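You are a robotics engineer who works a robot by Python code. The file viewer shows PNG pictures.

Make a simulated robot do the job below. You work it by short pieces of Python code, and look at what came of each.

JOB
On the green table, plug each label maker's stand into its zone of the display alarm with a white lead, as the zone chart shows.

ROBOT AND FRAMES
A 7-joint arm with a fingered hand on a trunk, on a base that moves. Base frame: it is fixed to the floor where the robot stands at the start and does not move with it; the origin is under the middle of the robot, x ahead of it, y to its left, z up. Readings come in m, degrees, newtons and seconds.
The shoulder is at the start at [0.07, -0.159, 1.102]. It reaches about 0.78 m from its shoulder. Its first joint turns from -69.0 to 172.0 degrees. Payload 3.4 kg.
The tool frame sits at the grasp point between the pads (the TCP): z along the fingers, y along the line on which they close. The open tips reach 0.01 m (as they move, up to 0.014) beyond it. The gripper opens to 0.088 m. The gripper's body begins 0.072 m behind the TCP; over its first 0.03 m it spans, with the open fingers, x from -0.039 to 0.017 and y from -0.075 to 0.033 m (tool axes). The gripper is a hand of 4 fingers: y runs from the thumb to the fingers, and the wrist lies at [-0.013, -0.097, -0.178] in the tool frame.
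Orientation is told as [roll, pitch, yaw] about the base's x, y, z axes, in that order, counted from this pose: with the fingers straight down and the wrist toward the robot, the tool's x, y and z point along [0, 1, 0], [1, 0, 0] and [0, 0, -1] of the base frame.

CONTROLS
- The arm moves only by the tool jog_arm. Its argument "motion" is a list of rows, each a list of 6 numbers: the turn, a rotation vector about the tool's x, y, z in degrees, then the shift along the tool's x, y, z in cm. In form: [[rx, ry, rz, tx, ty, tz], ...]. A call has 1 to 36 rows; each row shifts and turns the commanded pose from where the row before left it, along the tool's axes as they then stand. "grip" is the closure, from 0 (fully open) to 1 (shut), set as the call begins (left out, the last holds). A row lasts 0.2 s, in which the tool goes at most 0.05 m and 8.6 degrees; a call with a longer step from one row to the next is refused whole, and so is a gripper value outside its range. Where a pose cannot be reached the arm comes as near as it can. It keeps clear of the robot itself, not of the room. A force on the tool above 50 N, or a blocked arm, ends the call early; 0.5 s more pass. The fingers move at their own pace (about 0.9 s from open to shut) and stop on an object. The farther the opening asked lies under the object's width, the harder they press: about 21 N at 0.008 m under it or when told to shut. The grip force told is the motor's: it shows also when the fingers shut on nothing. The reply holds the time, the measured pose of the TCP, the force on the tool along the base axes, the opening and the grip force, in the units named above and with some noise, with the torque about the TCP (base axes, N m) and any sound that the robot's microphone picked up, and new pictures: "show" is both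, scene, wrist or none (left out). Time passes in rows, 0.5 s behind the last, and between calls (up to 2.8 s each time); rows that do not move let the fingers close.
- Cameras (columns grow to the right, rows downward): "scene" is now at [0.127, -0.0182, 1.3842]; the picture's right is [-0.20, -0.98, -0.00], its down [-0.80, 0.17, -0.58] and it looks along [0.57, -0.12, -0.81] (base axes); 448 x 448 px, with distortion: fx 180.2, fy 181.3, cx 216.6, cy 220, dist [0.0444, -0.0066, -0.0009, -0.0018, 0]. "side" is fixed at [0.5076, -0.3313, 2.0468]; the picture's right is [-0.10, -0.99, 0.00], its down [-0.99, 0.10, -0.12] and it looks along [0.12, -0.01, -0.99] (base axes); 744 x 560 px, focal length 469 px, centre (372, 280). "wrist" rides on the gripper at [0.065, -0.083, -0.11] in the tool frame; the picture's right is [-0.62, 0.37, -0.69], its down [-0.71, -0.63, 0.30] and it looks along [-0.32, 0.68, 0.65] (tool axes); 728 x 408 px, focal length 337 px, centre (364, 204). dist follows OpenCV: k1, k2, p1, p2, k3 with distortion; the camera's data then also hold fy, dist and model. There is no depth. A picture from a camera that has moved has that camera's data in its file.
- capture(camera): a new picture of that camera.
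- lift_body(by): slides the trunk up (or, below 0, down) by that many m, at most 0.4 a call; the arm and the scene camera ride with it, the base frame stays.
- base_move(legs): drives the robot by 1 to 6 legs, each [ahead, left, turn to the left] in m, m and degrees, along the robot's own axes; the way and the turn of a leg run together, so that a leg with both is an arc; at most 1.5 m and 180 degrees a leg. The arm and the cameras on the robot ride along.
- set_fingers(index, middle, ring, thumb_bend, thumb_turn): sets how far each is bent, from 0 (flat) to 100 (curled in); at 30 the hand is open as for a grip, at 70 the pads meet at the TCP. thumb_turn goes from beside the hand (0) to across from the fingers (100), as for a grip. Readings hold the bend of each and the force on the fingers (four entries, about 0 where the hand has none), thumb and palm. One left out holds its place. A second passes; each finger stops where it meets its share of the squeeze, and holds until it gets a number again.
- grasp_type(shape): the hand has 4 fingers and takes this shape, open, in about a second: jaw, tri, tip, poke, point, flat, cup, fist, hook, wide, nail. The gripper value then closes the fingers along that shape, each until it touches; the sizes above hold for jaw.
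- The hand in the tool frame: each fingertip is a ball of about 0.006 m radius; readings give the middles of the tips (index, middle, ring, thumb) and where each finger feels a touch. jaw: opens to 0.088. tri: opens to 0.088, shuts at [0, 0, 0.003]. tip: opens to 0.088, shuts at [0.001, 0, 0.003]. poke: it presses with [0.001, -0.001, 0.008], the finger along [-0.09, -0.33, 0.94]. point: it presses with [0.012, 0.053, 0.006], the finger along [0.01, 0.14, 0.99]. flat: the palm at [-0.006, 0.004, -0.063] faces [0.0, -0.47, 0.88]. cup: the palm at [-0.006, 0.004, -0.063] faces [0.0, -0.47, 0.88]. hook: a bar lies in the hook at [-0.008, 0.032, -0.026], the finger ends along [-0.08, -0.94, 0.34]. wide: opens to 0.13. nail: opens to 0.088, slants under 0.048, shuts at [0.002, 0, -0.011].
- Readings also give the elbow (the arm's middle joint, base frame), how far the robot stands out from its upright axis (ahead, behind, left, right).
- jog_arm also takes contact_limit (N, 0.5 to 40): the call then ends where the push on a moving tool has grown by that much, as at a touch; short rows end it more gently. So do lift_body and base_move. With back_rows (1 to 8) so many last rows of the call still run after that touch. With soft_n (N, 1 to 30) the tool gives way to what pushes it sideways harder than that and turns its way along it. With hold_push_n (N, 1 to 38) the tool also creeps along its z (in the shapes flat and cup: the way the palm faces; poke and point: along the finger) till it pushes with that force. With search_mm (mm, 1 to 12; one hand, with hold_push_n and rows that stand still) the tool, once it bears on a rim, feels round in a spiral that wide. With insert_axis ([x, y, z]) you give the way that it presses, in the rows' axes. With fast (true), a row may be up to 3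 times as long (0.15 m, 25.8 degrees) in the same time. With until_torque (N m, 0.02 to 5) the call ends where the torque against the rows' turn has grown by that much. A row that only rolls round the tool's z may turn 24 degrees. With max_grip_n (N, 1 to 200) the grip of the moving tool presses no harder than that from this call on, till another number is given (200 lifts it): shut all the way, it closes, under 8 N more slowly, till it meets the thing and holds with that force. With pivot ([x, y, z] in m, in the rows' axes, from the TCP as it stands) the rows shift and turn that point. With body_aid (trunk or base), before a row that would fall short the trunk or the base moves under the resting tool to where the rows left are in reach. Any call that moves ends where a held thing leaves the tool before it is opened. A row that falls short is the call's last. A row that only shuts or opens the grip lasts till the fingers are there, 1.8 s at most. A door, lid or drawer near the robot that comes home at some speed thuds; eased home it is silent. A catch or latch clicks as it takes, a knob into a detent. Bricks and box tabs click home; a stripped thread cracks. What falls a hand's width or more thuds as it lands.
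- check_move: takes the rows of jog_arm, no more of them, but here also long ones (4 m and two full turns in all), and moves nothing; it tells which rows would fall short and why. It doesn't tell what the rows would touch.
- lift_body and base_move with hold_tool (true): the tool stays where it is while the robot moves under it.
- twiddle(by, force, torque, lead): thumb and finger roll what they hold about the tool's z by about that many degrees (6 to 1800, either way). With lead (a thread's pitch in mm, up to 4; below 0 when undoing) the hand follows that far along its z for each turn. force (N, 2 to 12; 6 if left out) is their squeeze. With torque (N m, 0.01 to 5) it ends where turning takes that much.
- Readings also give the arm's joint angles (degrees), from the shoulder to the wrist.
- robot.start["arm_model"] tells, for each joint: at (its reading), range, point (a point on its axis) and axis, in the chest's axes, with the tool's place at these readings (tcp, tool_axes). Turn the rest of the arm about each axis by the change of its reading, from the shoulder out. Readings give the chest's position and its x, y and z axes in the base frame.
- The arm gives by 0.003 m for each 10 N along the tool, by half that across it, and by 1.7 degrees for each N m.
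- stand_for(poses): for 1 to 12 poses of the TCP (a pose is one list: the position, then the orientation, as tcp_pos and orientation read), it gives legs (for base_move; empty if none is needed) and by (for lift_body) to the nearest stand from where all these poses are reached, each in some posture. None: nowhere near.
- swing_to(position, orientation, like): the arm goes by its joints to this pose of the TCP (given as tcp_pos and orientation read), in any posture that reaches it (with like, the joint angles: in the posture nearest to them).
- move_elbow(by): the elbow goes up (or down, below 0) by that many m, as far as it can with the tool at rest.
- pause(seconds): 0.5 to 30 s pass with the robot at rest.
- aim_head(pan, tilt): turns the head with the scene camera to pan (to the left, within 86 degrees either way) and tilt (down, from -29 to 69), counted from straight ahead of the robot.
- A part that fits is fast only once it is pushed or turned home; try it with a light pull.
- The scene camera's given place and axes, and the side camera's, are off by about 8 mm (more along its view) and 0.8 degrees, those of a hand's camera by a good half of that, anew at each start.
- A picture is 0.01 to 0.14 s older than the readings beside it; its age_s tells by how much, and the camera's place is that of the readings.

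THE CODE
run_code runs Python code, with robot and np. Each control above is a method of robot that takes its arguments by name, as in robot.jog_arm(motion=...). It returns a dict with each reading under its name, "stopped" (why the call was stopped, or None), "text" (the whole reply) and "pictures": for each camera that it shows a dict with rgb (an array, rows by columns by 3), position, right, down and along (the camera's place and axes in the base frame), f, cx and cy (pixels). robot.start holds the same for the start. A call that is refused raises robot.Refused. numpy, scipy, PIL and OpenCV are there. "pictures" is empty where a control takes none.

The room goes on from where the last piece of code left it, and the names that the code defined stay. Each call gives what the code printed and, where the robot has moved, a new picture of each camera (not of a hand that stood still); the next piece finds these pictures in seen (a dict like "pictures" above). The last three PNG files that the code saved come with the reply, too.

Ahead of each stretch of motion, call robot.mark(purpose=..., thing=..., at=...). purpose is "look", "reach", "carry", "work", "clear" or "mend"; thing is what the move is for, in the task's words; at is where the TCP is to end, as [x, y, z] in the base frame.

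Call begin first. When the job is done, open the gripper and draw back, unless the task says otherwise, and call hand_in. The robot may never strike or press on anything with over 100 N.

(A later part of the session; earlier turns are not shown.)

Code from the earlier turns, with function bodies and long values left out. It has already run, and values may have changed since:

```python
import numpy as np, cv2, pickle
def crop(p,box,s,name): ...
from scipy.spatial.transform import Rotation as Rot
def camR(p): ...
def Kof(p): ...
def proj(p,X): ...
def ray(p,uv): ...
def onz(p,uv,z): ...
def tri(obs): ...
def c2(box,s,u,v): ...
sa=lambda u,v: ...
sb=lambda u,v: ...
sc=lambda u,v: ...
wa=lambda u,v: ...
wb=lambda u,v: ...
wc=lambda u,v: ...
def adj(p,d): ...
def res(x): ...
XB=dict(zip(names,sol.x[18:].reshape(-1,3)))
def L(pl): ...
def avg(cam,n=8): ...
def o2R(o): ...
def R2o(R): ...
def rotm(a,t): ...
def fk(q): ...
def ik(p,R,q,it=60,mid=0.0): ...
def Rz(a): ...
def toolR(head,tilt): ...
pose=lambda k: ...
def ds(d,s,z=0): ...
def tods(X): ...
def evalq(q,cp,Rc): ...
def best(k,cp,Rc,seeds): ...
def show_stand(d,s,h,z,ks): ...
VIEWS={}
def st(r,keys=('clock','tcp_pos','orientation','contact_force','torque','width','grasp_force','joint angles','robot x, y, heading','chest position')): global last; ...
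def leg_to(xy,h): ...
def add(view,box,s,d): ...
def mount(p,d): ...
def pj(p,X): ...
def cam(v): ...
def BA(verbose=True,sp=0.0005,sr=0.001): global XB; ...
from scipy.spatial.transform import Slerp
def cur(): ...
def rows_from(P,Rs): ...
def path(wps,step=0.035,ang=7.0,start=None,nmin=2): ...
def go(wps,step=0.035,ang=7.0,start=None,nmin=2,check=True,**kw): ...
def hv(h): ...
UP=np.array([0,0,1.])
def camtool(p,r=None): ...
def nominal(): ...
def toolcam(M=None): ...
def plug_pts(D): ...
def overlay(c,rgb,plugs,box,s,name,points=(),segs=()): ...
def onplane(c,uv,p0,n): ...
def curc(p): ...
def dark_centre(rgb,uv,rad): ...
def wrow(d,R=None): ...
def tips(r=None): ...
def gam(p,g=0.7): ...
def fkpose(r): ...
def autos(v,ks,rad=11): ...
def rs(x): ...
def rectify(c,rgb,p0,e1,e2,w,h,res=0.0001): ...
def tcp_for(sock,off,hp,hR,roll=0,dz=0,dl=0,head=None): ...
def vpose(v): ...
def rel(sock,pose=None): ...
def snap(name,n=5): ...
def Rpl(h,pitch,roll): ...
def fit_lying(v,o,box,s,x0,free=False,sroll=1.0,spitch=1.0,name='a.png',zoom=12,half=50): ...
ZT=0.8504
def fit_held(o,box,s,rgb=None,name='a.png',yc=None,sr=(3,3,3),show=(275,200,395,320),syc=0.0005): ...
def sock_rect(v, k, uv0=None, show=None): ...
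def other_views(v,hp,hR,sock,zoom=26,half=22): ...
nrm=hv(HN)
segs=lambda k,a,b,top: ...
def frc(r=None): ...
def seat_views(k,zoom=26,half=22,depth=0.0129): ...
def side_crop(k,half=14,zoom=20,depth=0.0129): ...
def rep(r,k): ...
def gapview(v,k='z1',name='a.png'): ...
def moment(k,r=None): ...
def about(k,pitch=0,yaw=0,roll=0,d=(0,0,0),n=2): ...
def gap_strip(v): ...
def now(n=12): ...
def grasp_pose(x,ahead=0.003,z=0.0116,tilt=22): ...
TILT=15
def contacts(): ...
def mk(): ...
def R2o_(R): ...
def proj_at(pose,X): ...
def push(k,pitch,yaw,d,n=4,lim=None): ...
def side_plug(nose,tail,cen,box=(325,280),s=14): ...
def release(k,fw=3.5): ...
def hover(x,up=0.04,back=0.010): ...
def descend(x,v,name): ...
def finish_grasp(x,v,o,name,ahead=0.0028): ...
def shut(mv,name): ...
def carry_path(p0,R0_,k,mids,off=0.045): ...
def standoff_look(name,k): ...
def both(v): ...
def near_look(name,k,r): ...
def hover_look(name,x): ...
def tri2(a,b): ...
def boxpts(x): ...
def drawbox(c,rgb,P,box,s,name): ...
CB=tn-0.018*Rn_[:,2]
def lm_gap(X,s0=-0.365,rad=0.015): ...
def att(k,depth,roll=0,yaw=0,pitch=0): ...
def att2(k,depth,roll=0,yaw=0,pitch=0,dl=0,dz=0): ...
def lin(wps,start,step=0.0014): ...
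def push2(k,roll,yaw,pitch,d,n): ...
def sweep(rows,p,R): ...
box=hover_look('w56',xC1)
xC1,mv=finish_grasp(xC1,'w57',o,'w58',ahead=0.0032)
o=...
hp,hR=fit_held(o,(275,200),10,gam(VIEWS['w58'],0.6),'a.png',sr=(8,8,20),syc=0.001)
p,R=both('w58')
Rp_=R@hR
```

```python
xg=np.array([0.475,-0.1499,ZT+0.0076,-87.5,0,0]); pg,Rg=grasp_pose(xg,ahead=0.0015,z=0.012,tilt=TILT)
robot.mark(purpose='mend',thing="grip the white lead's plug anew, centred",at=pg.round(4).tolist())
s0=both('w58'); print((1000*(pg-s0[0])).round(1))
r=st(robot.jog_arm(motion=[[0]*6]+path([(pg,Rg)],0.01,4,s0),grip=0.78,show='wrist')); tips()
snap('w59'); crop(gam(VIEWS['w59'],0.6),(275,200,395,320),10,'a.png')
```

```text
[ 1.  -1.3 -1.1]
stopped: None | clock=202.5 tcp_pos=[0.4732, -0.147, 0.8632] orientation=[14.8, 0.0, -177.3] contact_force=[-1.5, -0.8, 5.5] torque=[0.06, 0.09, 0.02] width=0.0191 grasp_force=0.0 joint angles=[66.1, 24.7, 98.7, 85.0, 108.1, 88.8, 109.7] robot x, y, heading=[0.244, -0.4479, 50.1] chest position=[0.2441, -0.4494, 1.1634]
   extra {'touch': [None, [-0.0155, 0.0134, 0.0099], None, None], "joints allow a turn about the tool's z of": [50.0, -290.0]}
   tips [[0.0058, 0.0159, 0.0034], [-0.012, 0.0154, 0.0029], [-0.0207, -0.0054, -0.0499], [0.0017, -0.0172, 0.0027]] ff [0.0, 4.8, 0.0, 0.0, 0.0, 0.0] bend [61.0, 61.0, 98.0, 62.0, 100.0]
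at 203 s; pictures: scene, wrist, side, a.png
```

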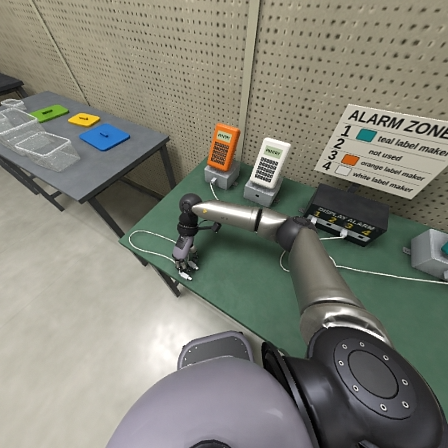

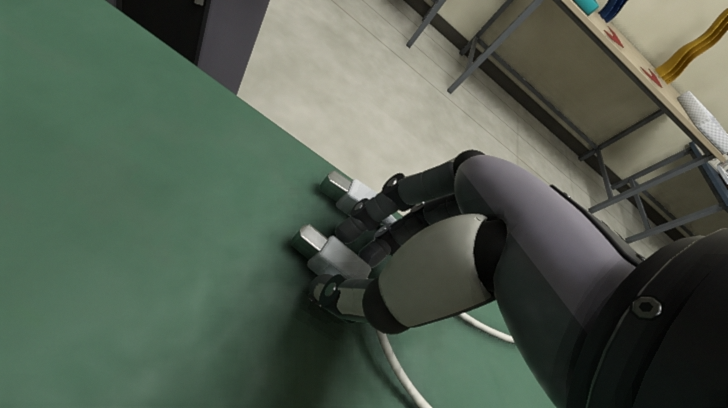

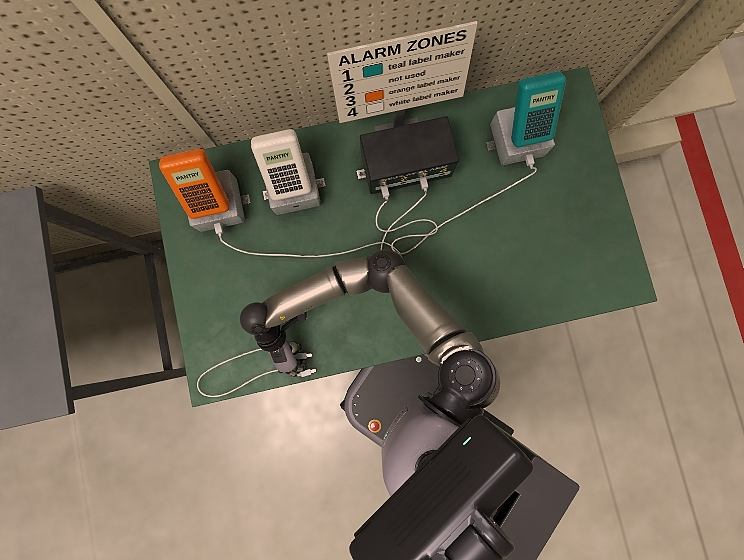

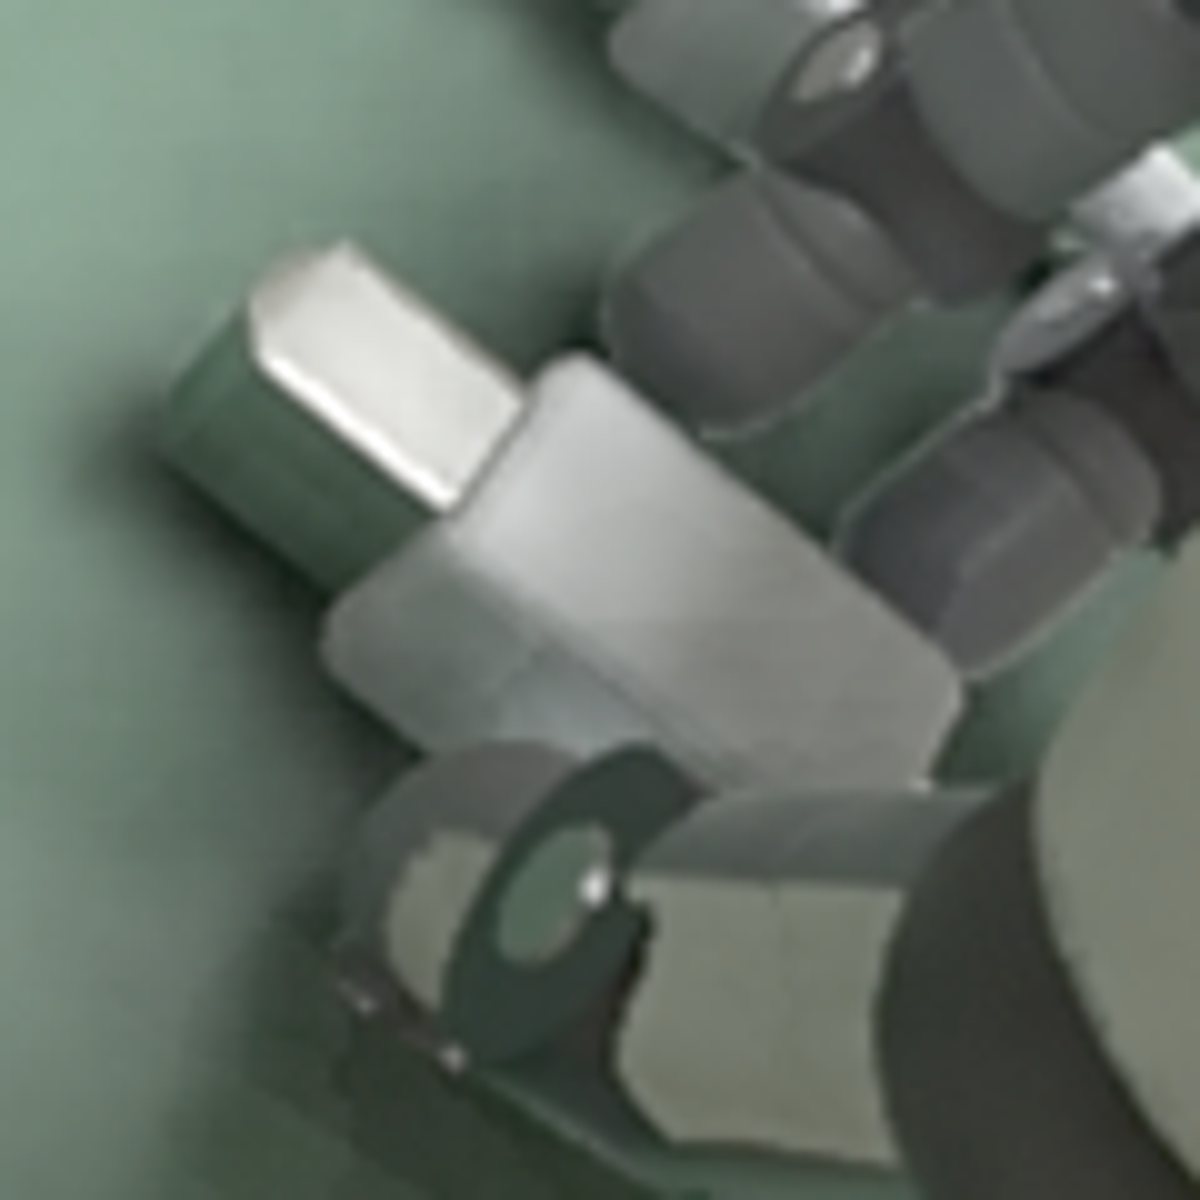

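```python
o={'Nrt':(350,238),'Nlt':(258,355),'Nlu':(165,450),'nlt':(450,512),'frt':(575,335),'flt':(440,545),'flu':(310,655),'brt':(978,675)}
xC1,mv=finish_grasp(np.array([0.475,-0.1499,ZT+0.0076,-89,0,0]),'w59',o,'w60',ahead=0.002)
r=st(robot.jog_arm(motion=[wrow(0.003*UP),wrow(mv),wrow(-0.0016*UP)],show='wrist')); tips()
snap('w60'); crop(gam(VIEWS['w60'],0.6),(275,200,395,320),10,'a.png')
```

```text
lying [ 0.4749 -0.1499  0.8585] head,pitch,roll [-89.4  -0.7  -0.5] [] res [ 0.2  2.1  1.6  0.4  1.3  0.3  0.5 -0.7  0.1  1.5 -1.6 -0.5 -1.5 -1.3 -1.2 -1.3  1.4 -0.7 -0.5]
plug from TCP: ahead,left,up [ 1.   1.  -5.3]
move [ 1.  1. -0.]
stopped: None | clock=203.6 tcp_pos=[0.4755, -0.1463, 0.8624] orientation=[14.9, 0.1, -177.4] contact_force=[0.7, 0.6, 1.3] torque=[0.04, 0.04, 0.02] width=0.0182 grasp_force=0.1 joint angles=[66.3, 24.5, 98.6, 84.4, 108.1, 88.9, 109.4] robot x, y, heading=[0.2441, -0.4479, 50.1] chest position=[0.2428, -0.4491, 1.1642]
   extra {'touch': [None, [-0.0149, 0.0113, 0.0088], None, None], "joints allow a turn about the tool's z of": [50.0, -290.0]}
   tips [[0.0058, 0.0159, 0.0034], [-0.0103, 0.0143, 0.0031], [-0.0208, -0.0051, -0.0485], [0.0017, -0.0172, 0.0027]] ff [0.0, 1.7, 0.1, 0.0, 0.1, 0.0] bend [61.0, 63.0, 97.0, 62.0, 100.0]
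at 204 s; pictures: scene, wrist, side, a.png
```

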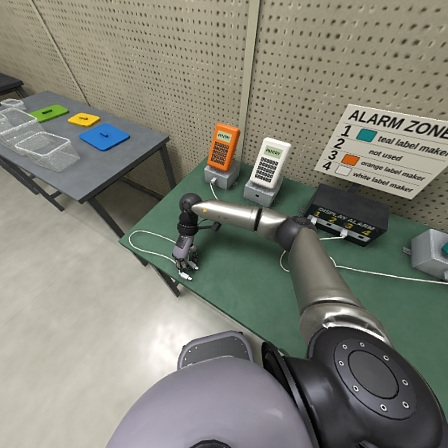

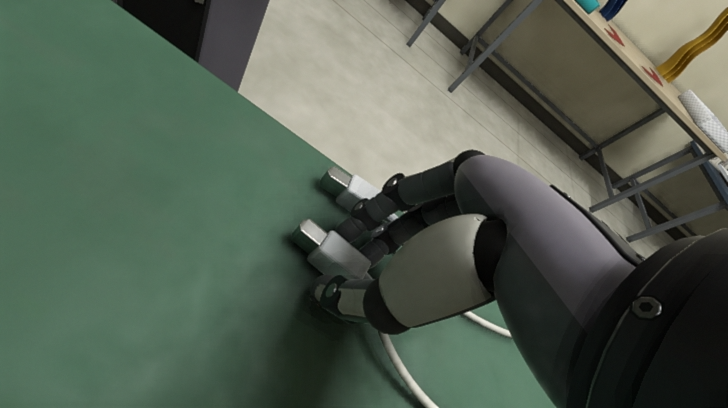

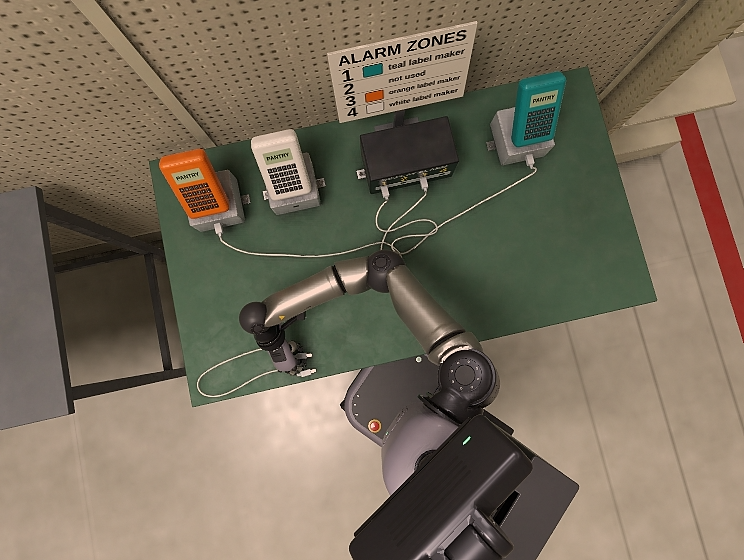

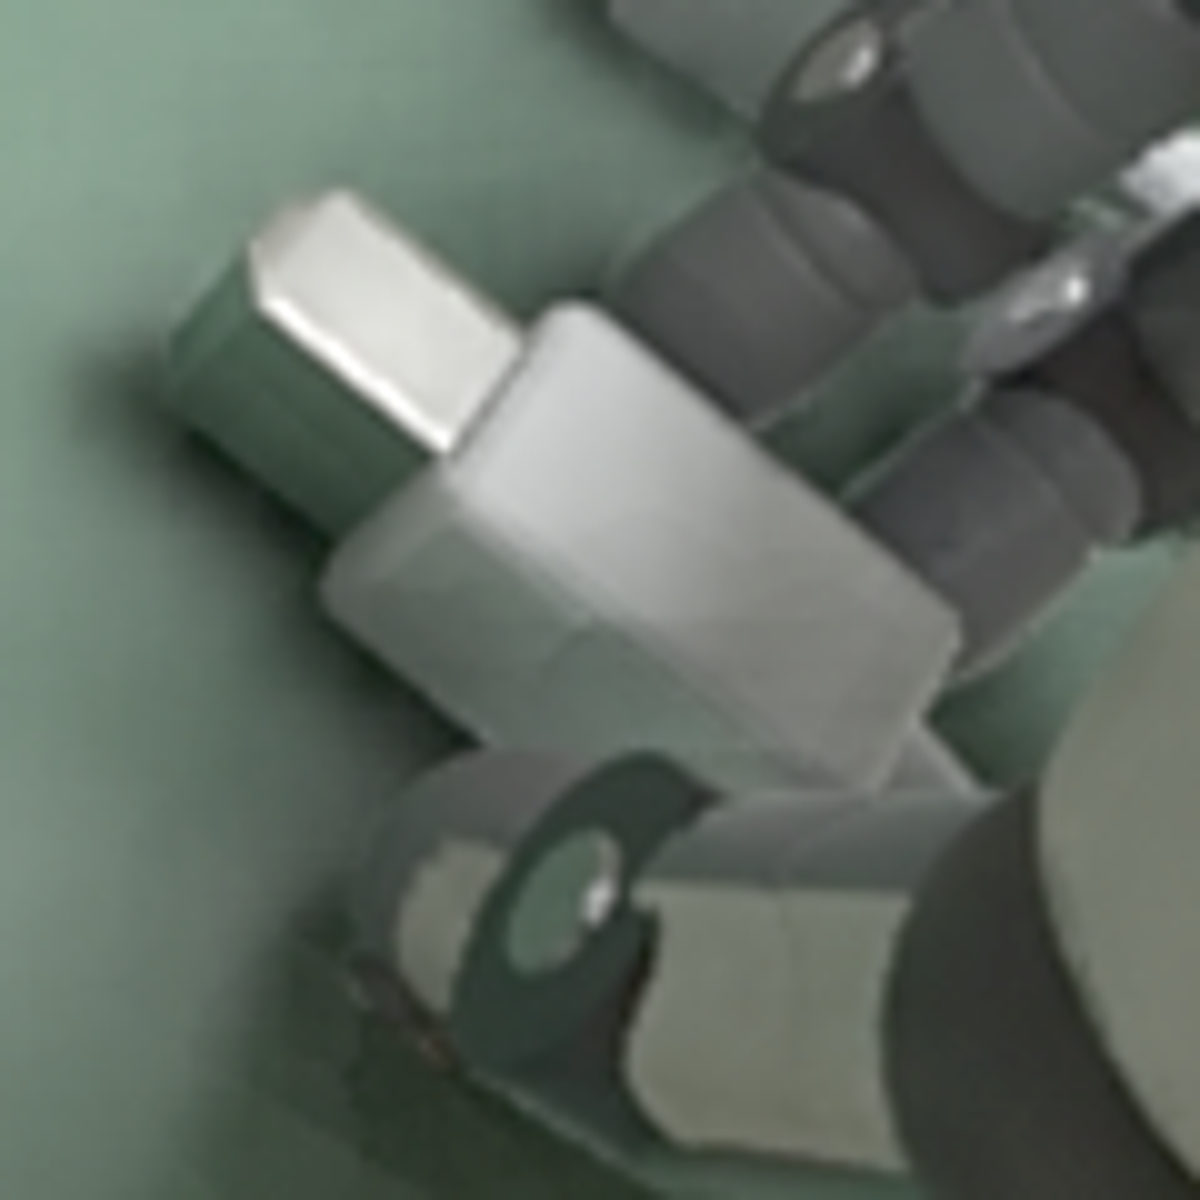

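```python
h_=hv(-88.5)
r=st(robot.jog_arm(motion=[wrow(0.004*UP),wrow(0.001*h_),[0]*6,wrow(-0.002*UP),wrow(-0.0014*UP)],grip=0.72,show='wrist')); tips()
snap('w61'); crop(gam(VIEWS['w61'],0.6),(275,200,395,320),10,'a.png'); print(both('w61')[0])
```

```text
stopped: None | clock=205.1 tcp_pos=[0.4769, -0.1482, 0.8648] orientation=[14.9, 0.1, -177.4] contact_force=[0.0, -0.7, -0.6] torque=[-0.01, 0.01, 0.02] width=0.0247 grasp_force=0.1 joint angles=[66.4, 24.8, 98.6, 84.9, 108.3, 89.0, 109.7] robot x, y, heading=[0.244, -0.4479, 50.1] chest position=[0.2429, -0.4492, 1.1642]
   extra {"joints allow a turn about the tool's z of": [50.0, -290.0]}
   tips [[0.0066, 0.0176, 0.0033], [-0.0072, 0.0189, 0.0036], [-0.0204, -0.0046, -0.0465], [0.0001, -0.019, 0.003]] ff [0.1, 0.1, 0.0, 0.1, 0.1, 0.0] bend [58.0, 59.0, 95.0, 59.0, 100.0]
[ 0.4759 -0.1487  0.8646]
at 205 s; pictures: scene, wrist, side, a.png
```

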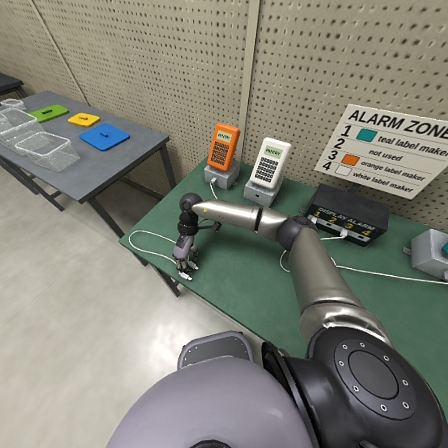

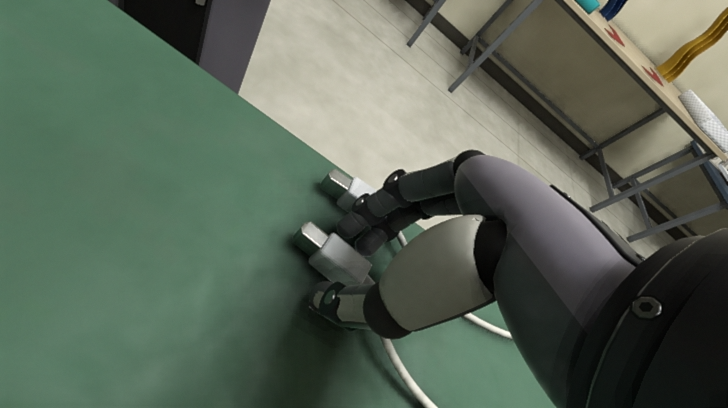

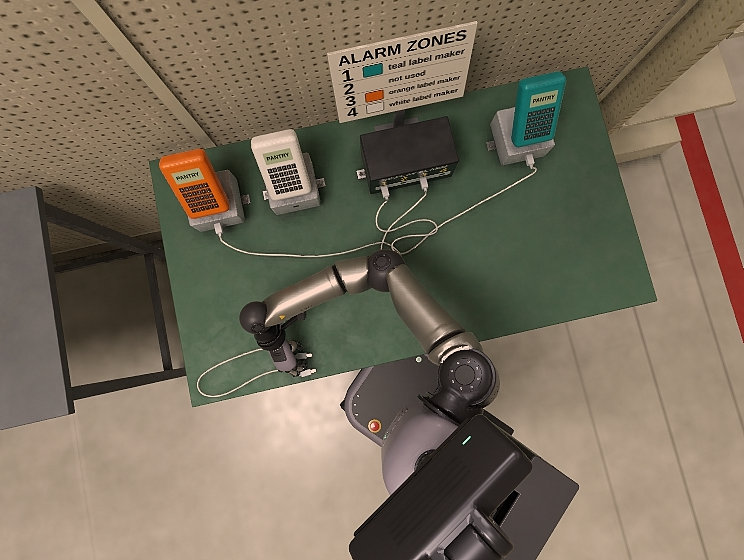

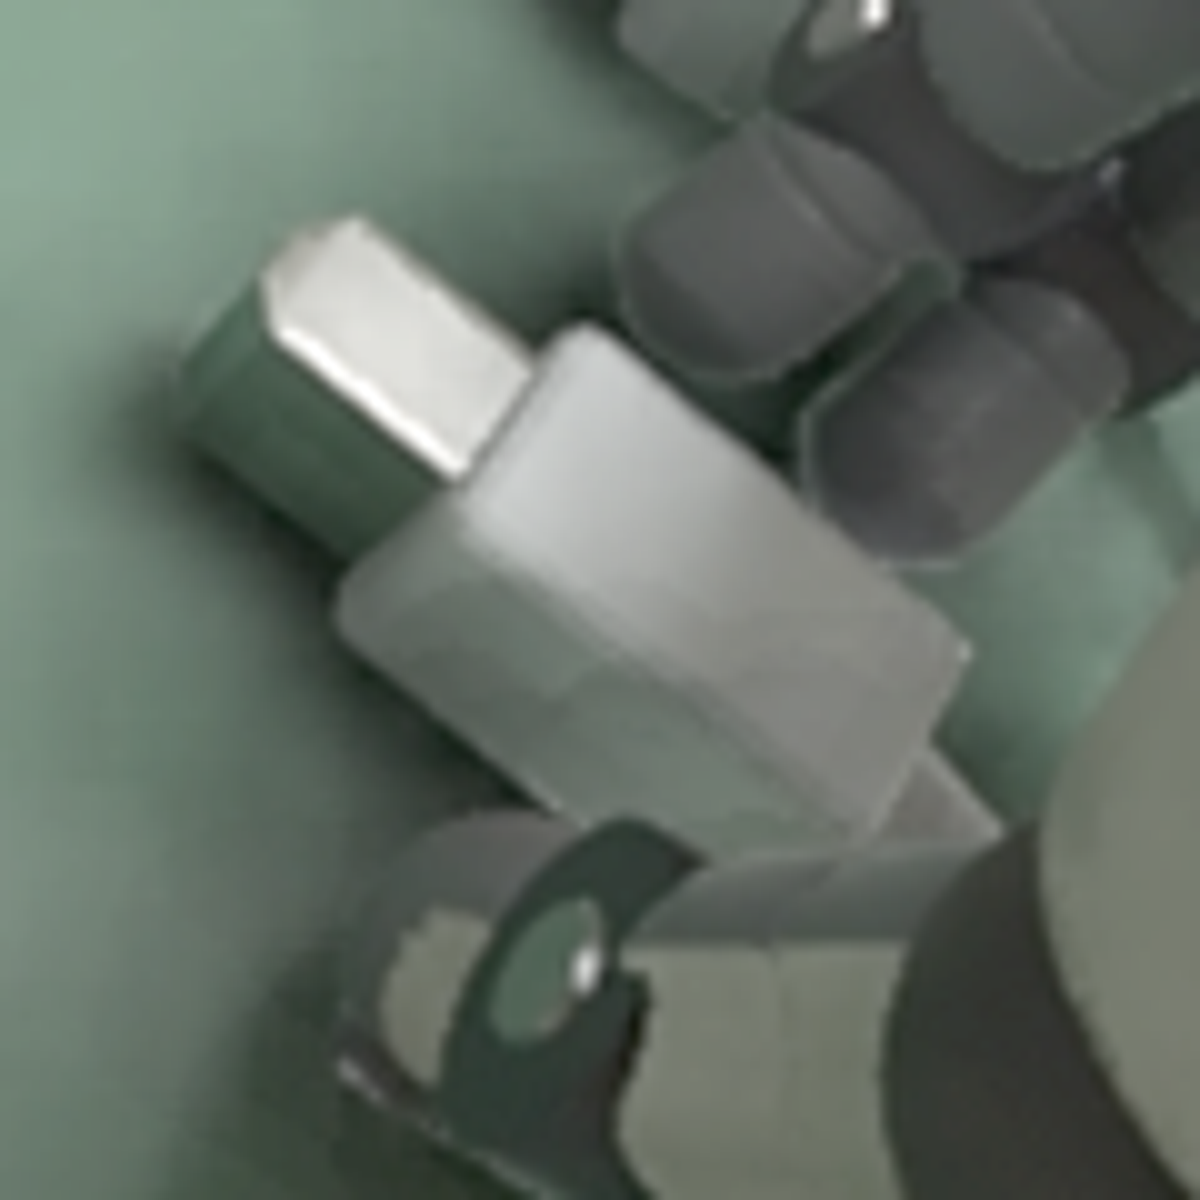

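```python
o={'Nrt':(362,213),'Nlt':(273,325),'Nlu':(182,415),'nlt':(462,482),'frt':(582,305),'flt':(455,515),'flu':(325,625),'brt':(988,643)}
xC1,mv=finish_grasp(np.array([0.475,-0.1499,ZT+0.0076,-89,0,0]),'w61',o,'w62',ahead=0.0022)
p,R=vpose('w61'); R2=toolR(xC1[3],TILT)
r=st(robot.jog_arm(motion=path([(p+mv-0.0012*UP,R2)],0.01,4,(p,R)),grip=0.8)); tips()
if abs(r['fingertips'][1][0]+0.0075)<0.0018:
    r=st(robot.jog_arm(motion=[[0]*6]*3,grip=1.0,show='wrist')); tips()
snap('w62'); crop(gam(VIEWS['w62'],0.6),(275,200,395,320),10,'a.png')
```

```text
lying [ 0.4737 -0.1505  0.8586] head,pitch,roll [-89.2  -0.9  -0.9] [] res [ 0.6  1.3  1.5  0.7  1.   1.8  0.7 -0.9  1.3  1.8 -2.2 -0.8 -1.5 -2.  -1.9 -1.6  1.6 -0.9 -0.9]
plug from TCP: ahead,left,up [ 1.4 -1.2 -5.8]
move [-1.2  0.8  0. ]
stopped: None | clock=207.0 tcp_pos=[0.4745, -0.1481, 0.8623] orientation=[15.1, -0.1, -179.2] contact_force=[0.1, -0.1, -0.4] torque=[0.03, 0.02, -0.01] width=0.0188 grasp_force=0.1 joint angles=[66.1, 25.4, 98.6, 85.5, 108.3, 87.7, 111.1] robot x, y, heading=[0.244, -0.4479, 50.1] chest position=[0.2429, -0.4491, 1.1642]
   extra {"joints allow a turn about the tool's z of": [50.0, -290.0]}
   tips [[0.0067, 0.0151, 0.0023], [-0.0058, 0.0145, 0.0033], [-0.0209, -0.0059, -0.0475], [-0.0008, -0.0159, 0.0014]] ff [0.0, 0.0, 0.1, 0.1, 0.0, 0.0] bend [61.0, 62.0, 96.0, 61.0, 100.0]
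stopped: None | clock=208.5 tcp_pos=[0.4745, -0.1482, 0.8625] orientation=[15.1, -0.1, -179.2] contact_force=[-0.4, 0.2, 1.2] torque=[0.03, -0.03, 0.0] width=0.0083 grasp_force=21.1 joint angles=[66.1, 25.4, 98.7, 85.6, 108.3, 87.7, 111.1] robot x, y, heading=[0.244, -0.4479, 50.1] chest position=[0.2429, -0.4492, 1.1642]
   extra {'mean force': [0.08, -0.07, 0.19], 'touch': [[0.0073, 0.0072, 0.0031], [-0.0101, 0.0053, 0.0026], None, [0.0002, -0.0083, 0.0017]], "joints allow a turn about the tool's z of": [50.0, -290.0]}
   tips [[0.0059, 0.0106, 0.0035], [-0.0109, 0.0087, 0.0032], [-0.0211, -0.0058, -0.0514], [0.0001, -0.0108, 0.002]] ff [10.2, 9.2, 0.0, 0.0, 19.5, 0.0] bend [67.0, 67.0, 100.0, 65.0, 100.0]
at 208 s; pictures: scene, wrist, side, a.png
```

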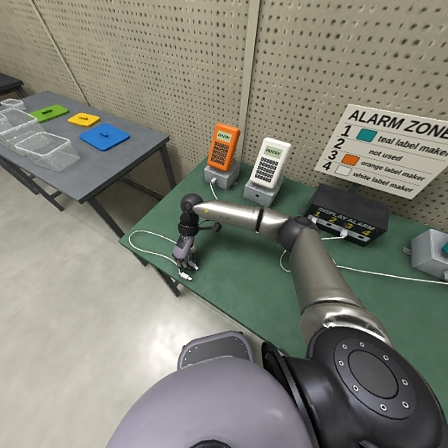

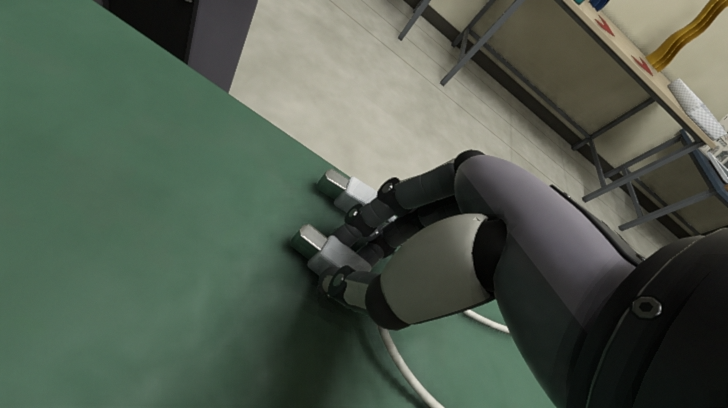

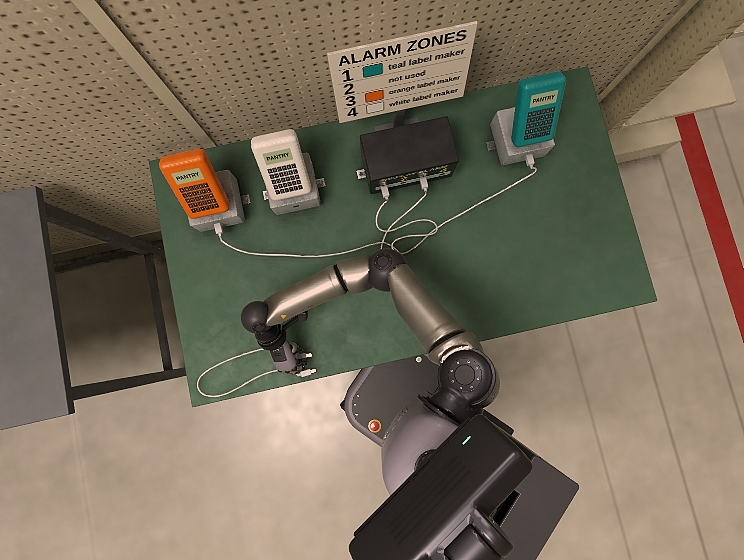

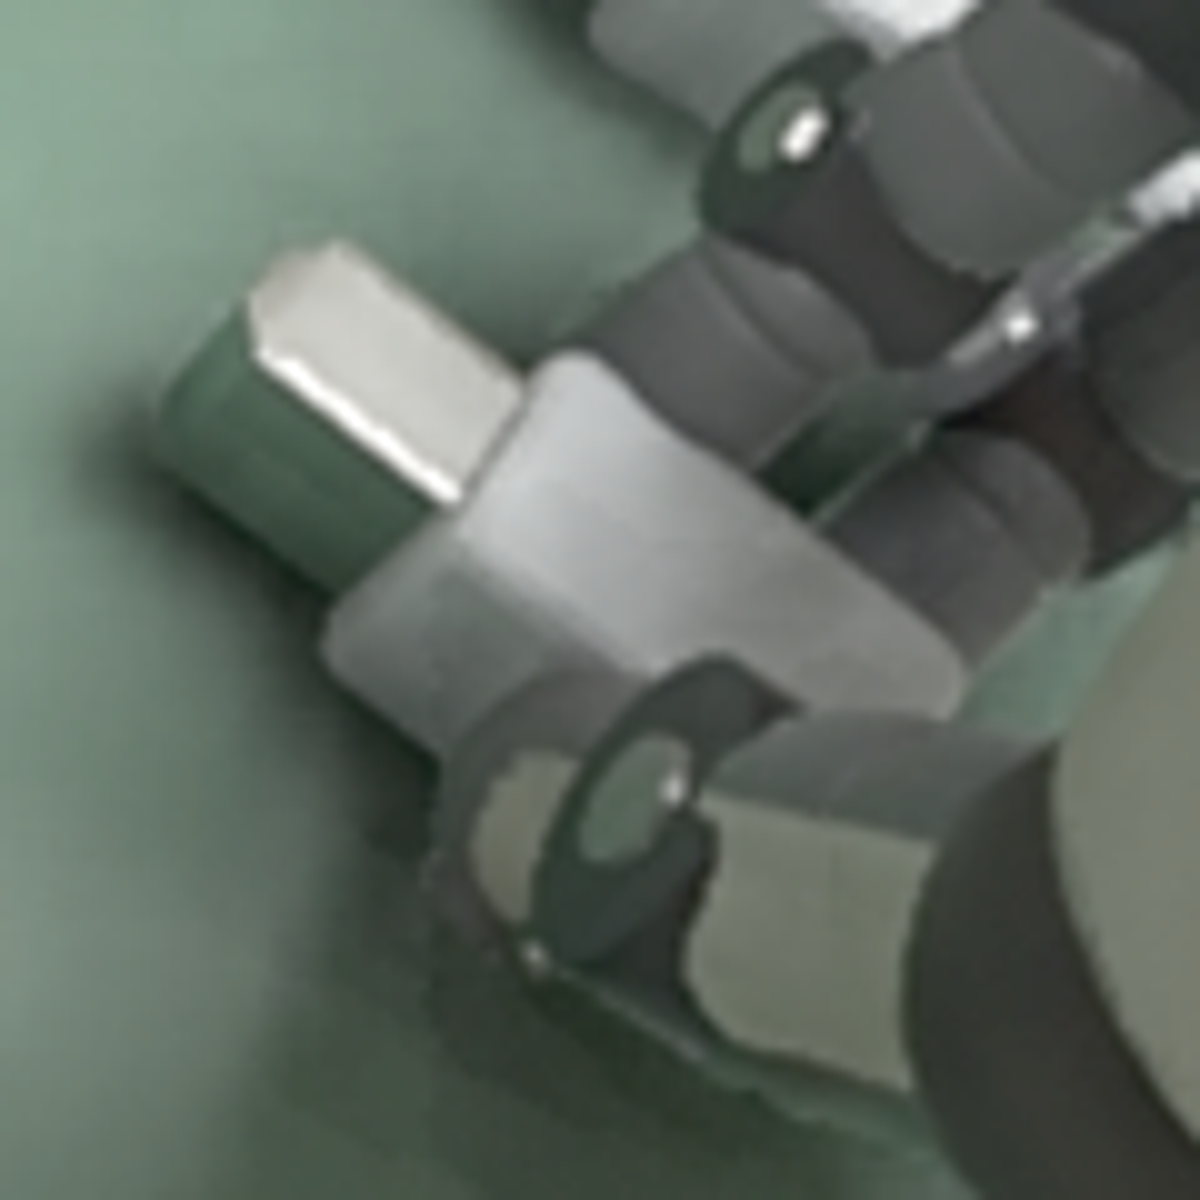

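```python
o={'Nrt':(343,238),'Nlt':(255,355),'Nlu':(160,452),'nlt':(458,505),'frt':(572,332),'flt':(445,545),'flu':(312,655),'brt':(985,672)}
hp,hR=fit_held(o,(275,200),10,gam(VIEWS['w62'],0.6),'a.png',sr=(8,8,8),syc=0.0007); contacts()
k='sockW'; p0,R0_=both('w62')
pS,RS=tcp_for(XB[k],0.045,hp,hR,roll=90,dz=0.012); sl=Slerp([0,1],Rot.from_matrix([R0_,RS]))
wp=[(p0+[0,0,0.028],R0_),(np.array([0.53,-0.15,0.945]),sl(0.25).as_matrix()),(np.array([0.65,-0.17,0.955]),sl(0.72).as_matrix()),(pS-0.04*nrm+0.022*UP,sl(0.97).as_matrix()),(pS,RS)]
rows=path(wp,0.03,6.0,(p0,R0_)); c=robot.check_move(motion=rows); print(len(rows),c['text'])
sw=sweep(rows,p0,R0_)
print('cam gaps',[int(1000*min(lm_gap(p+R@CB,s) for s in(-0.165,-0.365))) for p,R in sw])
print('wrist gaps',[int(1000*min(lm_gap(p+R@[-0.013,-0.097,-0.178],s,0.045) for s in(-0.165,-0.365))) for p,R in sw])
```

```text
held: centre [ 0.7 -1.9  3.4] nose [25.6 -1.5  9.6] roll,pitch(down+),yaw [ 0.3 -1.  -0.8] res [ 0.6  0.7  1.4 -0.1  0.8  0.3 -1.1  0.5  0.4  0.1 -1.1 -0.6 -1.3 -0.4 -0.4 -2.1 -2.2  0.  -0.1 -0.1]
   i [ 6.5 -9.   2. ]
   m [-10.6  -7.4  -1.8]
   t [-1.   6.4  1.5]
25 every row is in reach
fingertips at the last pose, as now bent (base frame): [[0.782, -0.181, 0.894], [0.766, -0.179, 0.895], [0.748, -0.232, 0.91], [0.775, -0.181, 0.915]]
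cam gaps [270, 276, 282, 284, 282, 278, 274, 270, 265, 260, 254, 247, 239, 231, 221, 212, 201, 190, 178, 165, 151, 136, 119, 101, 93]
wrist gaps [241, 251, 269, 282, 291, 296, 300, 303, 305, 306, 306, 304, 301, 295, 288, 279, 268, 257, 244, 229, 213, 195, 175, 155, 145]
at 208 s; pictures: scene, wrist, side, a.png
```

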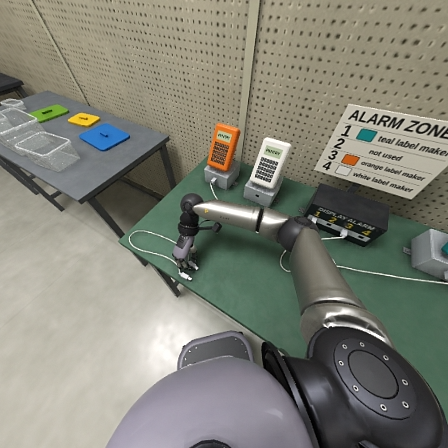

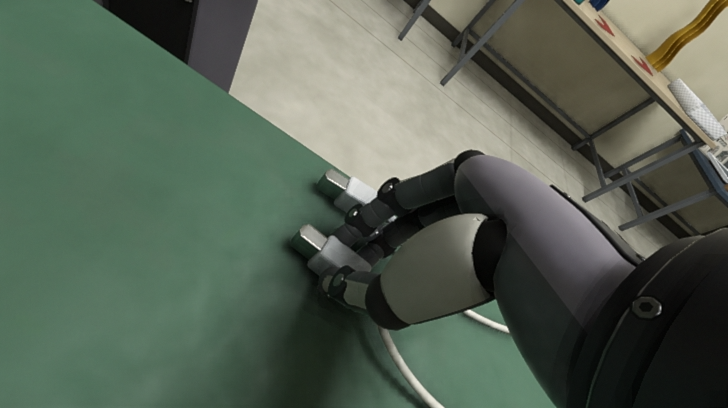

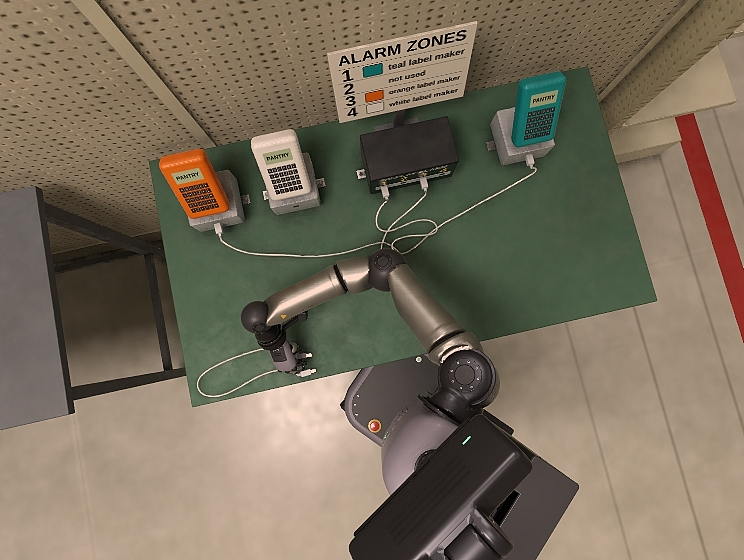

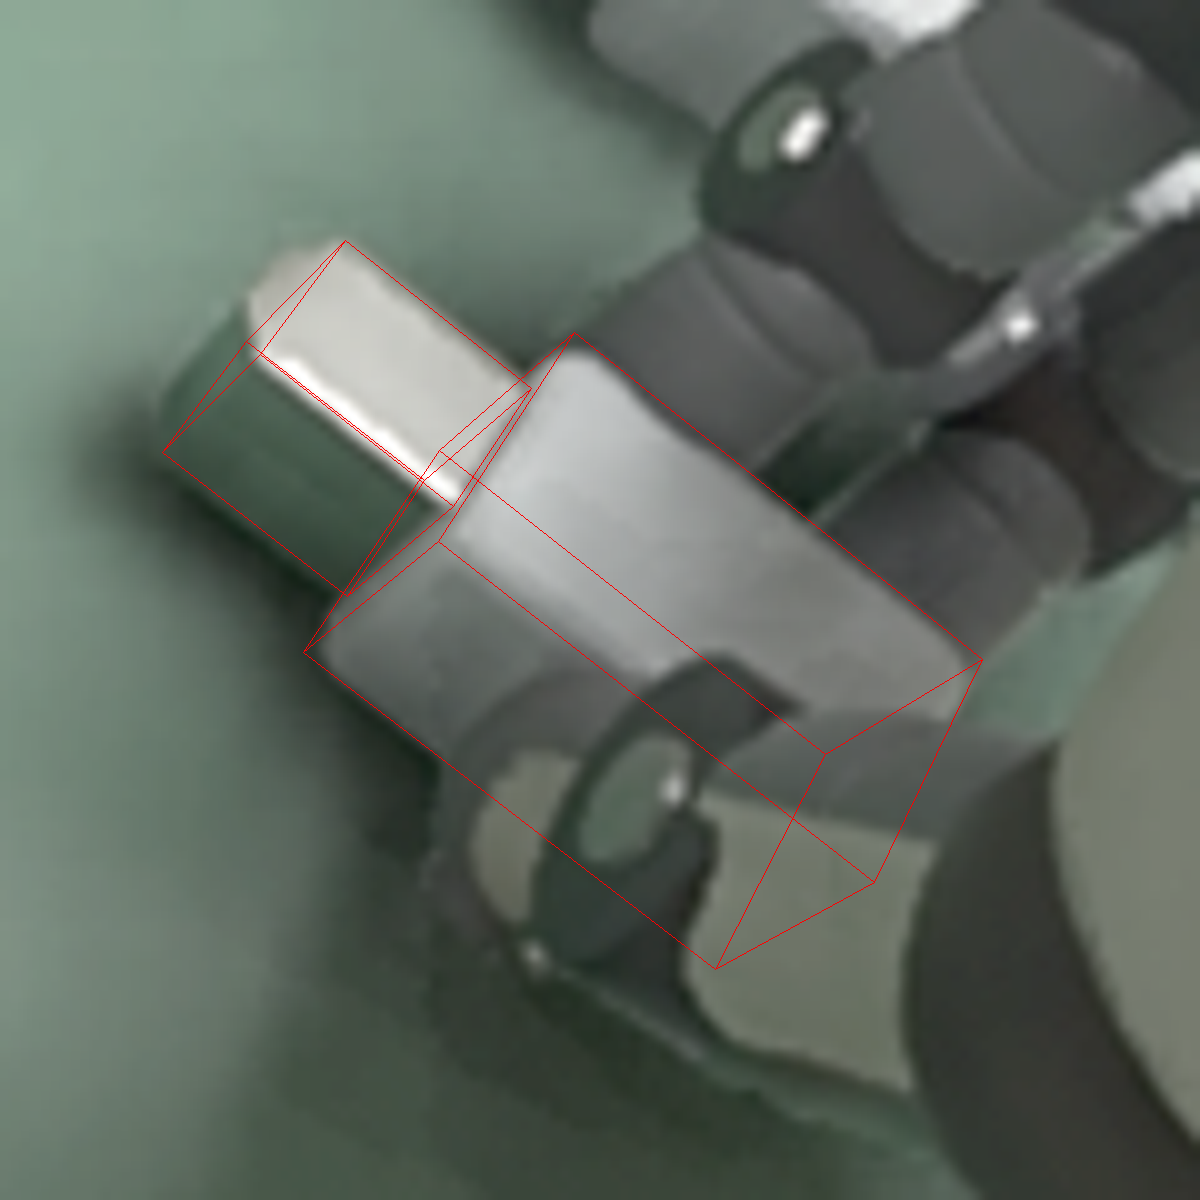

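```python
robot.mark(purpose='carry',thing="white lead's plug to the white label maker's stand",at=tcp_for(XB[k],0.0,hp,hR,roll=90)[0].round(4).tolist())
r=st(robot.jog_arm(motion=rows,show='wrist')); tips(); standoff_look('w63',k)
```

```text
stopped: None | clock=214.9 tcp_pos=[0.775, -0.1825, 0.9022] orientation=[75.0, 89.0, -22.1] contact_force=[-0.3, -0.2, -0.6] torque=[-0.02, 0.02, 0.01] width=0.0079 grasp_force=21.2 joint angles=[67.2, 77.8, 85.1, 105.0, 85.6, 12.7, -10.5] robot x, y, heading=[0.244, -0.4479, 50.1] chest position=[0.245, -0.4497, 1.1656]
   extra {'touch': [[0.0065, 0.0055, 0.0023], [-0.008, 0.0076, 0.0022], None, [-0.001, -0.008, 0.0024]], "joints allow a turn about the tool's z of": [0.0, 0.0]}
   tips [[0.0064, 0.0088, 0.0032], [-0.0088, 0.0101, 0.0026], [-0.0214, -0.0026, -0.0552], [-0.0022, -0.0109, 0.0016]] ff [9.7, 9.7, 0.1, 0.0, 19.3, 0.1] bend [67.0, 67.0, 100.0, 65.0, 100.0]
[231 158]
at 215 s; pictures: scene, wrist, side, a.png, b.png
```

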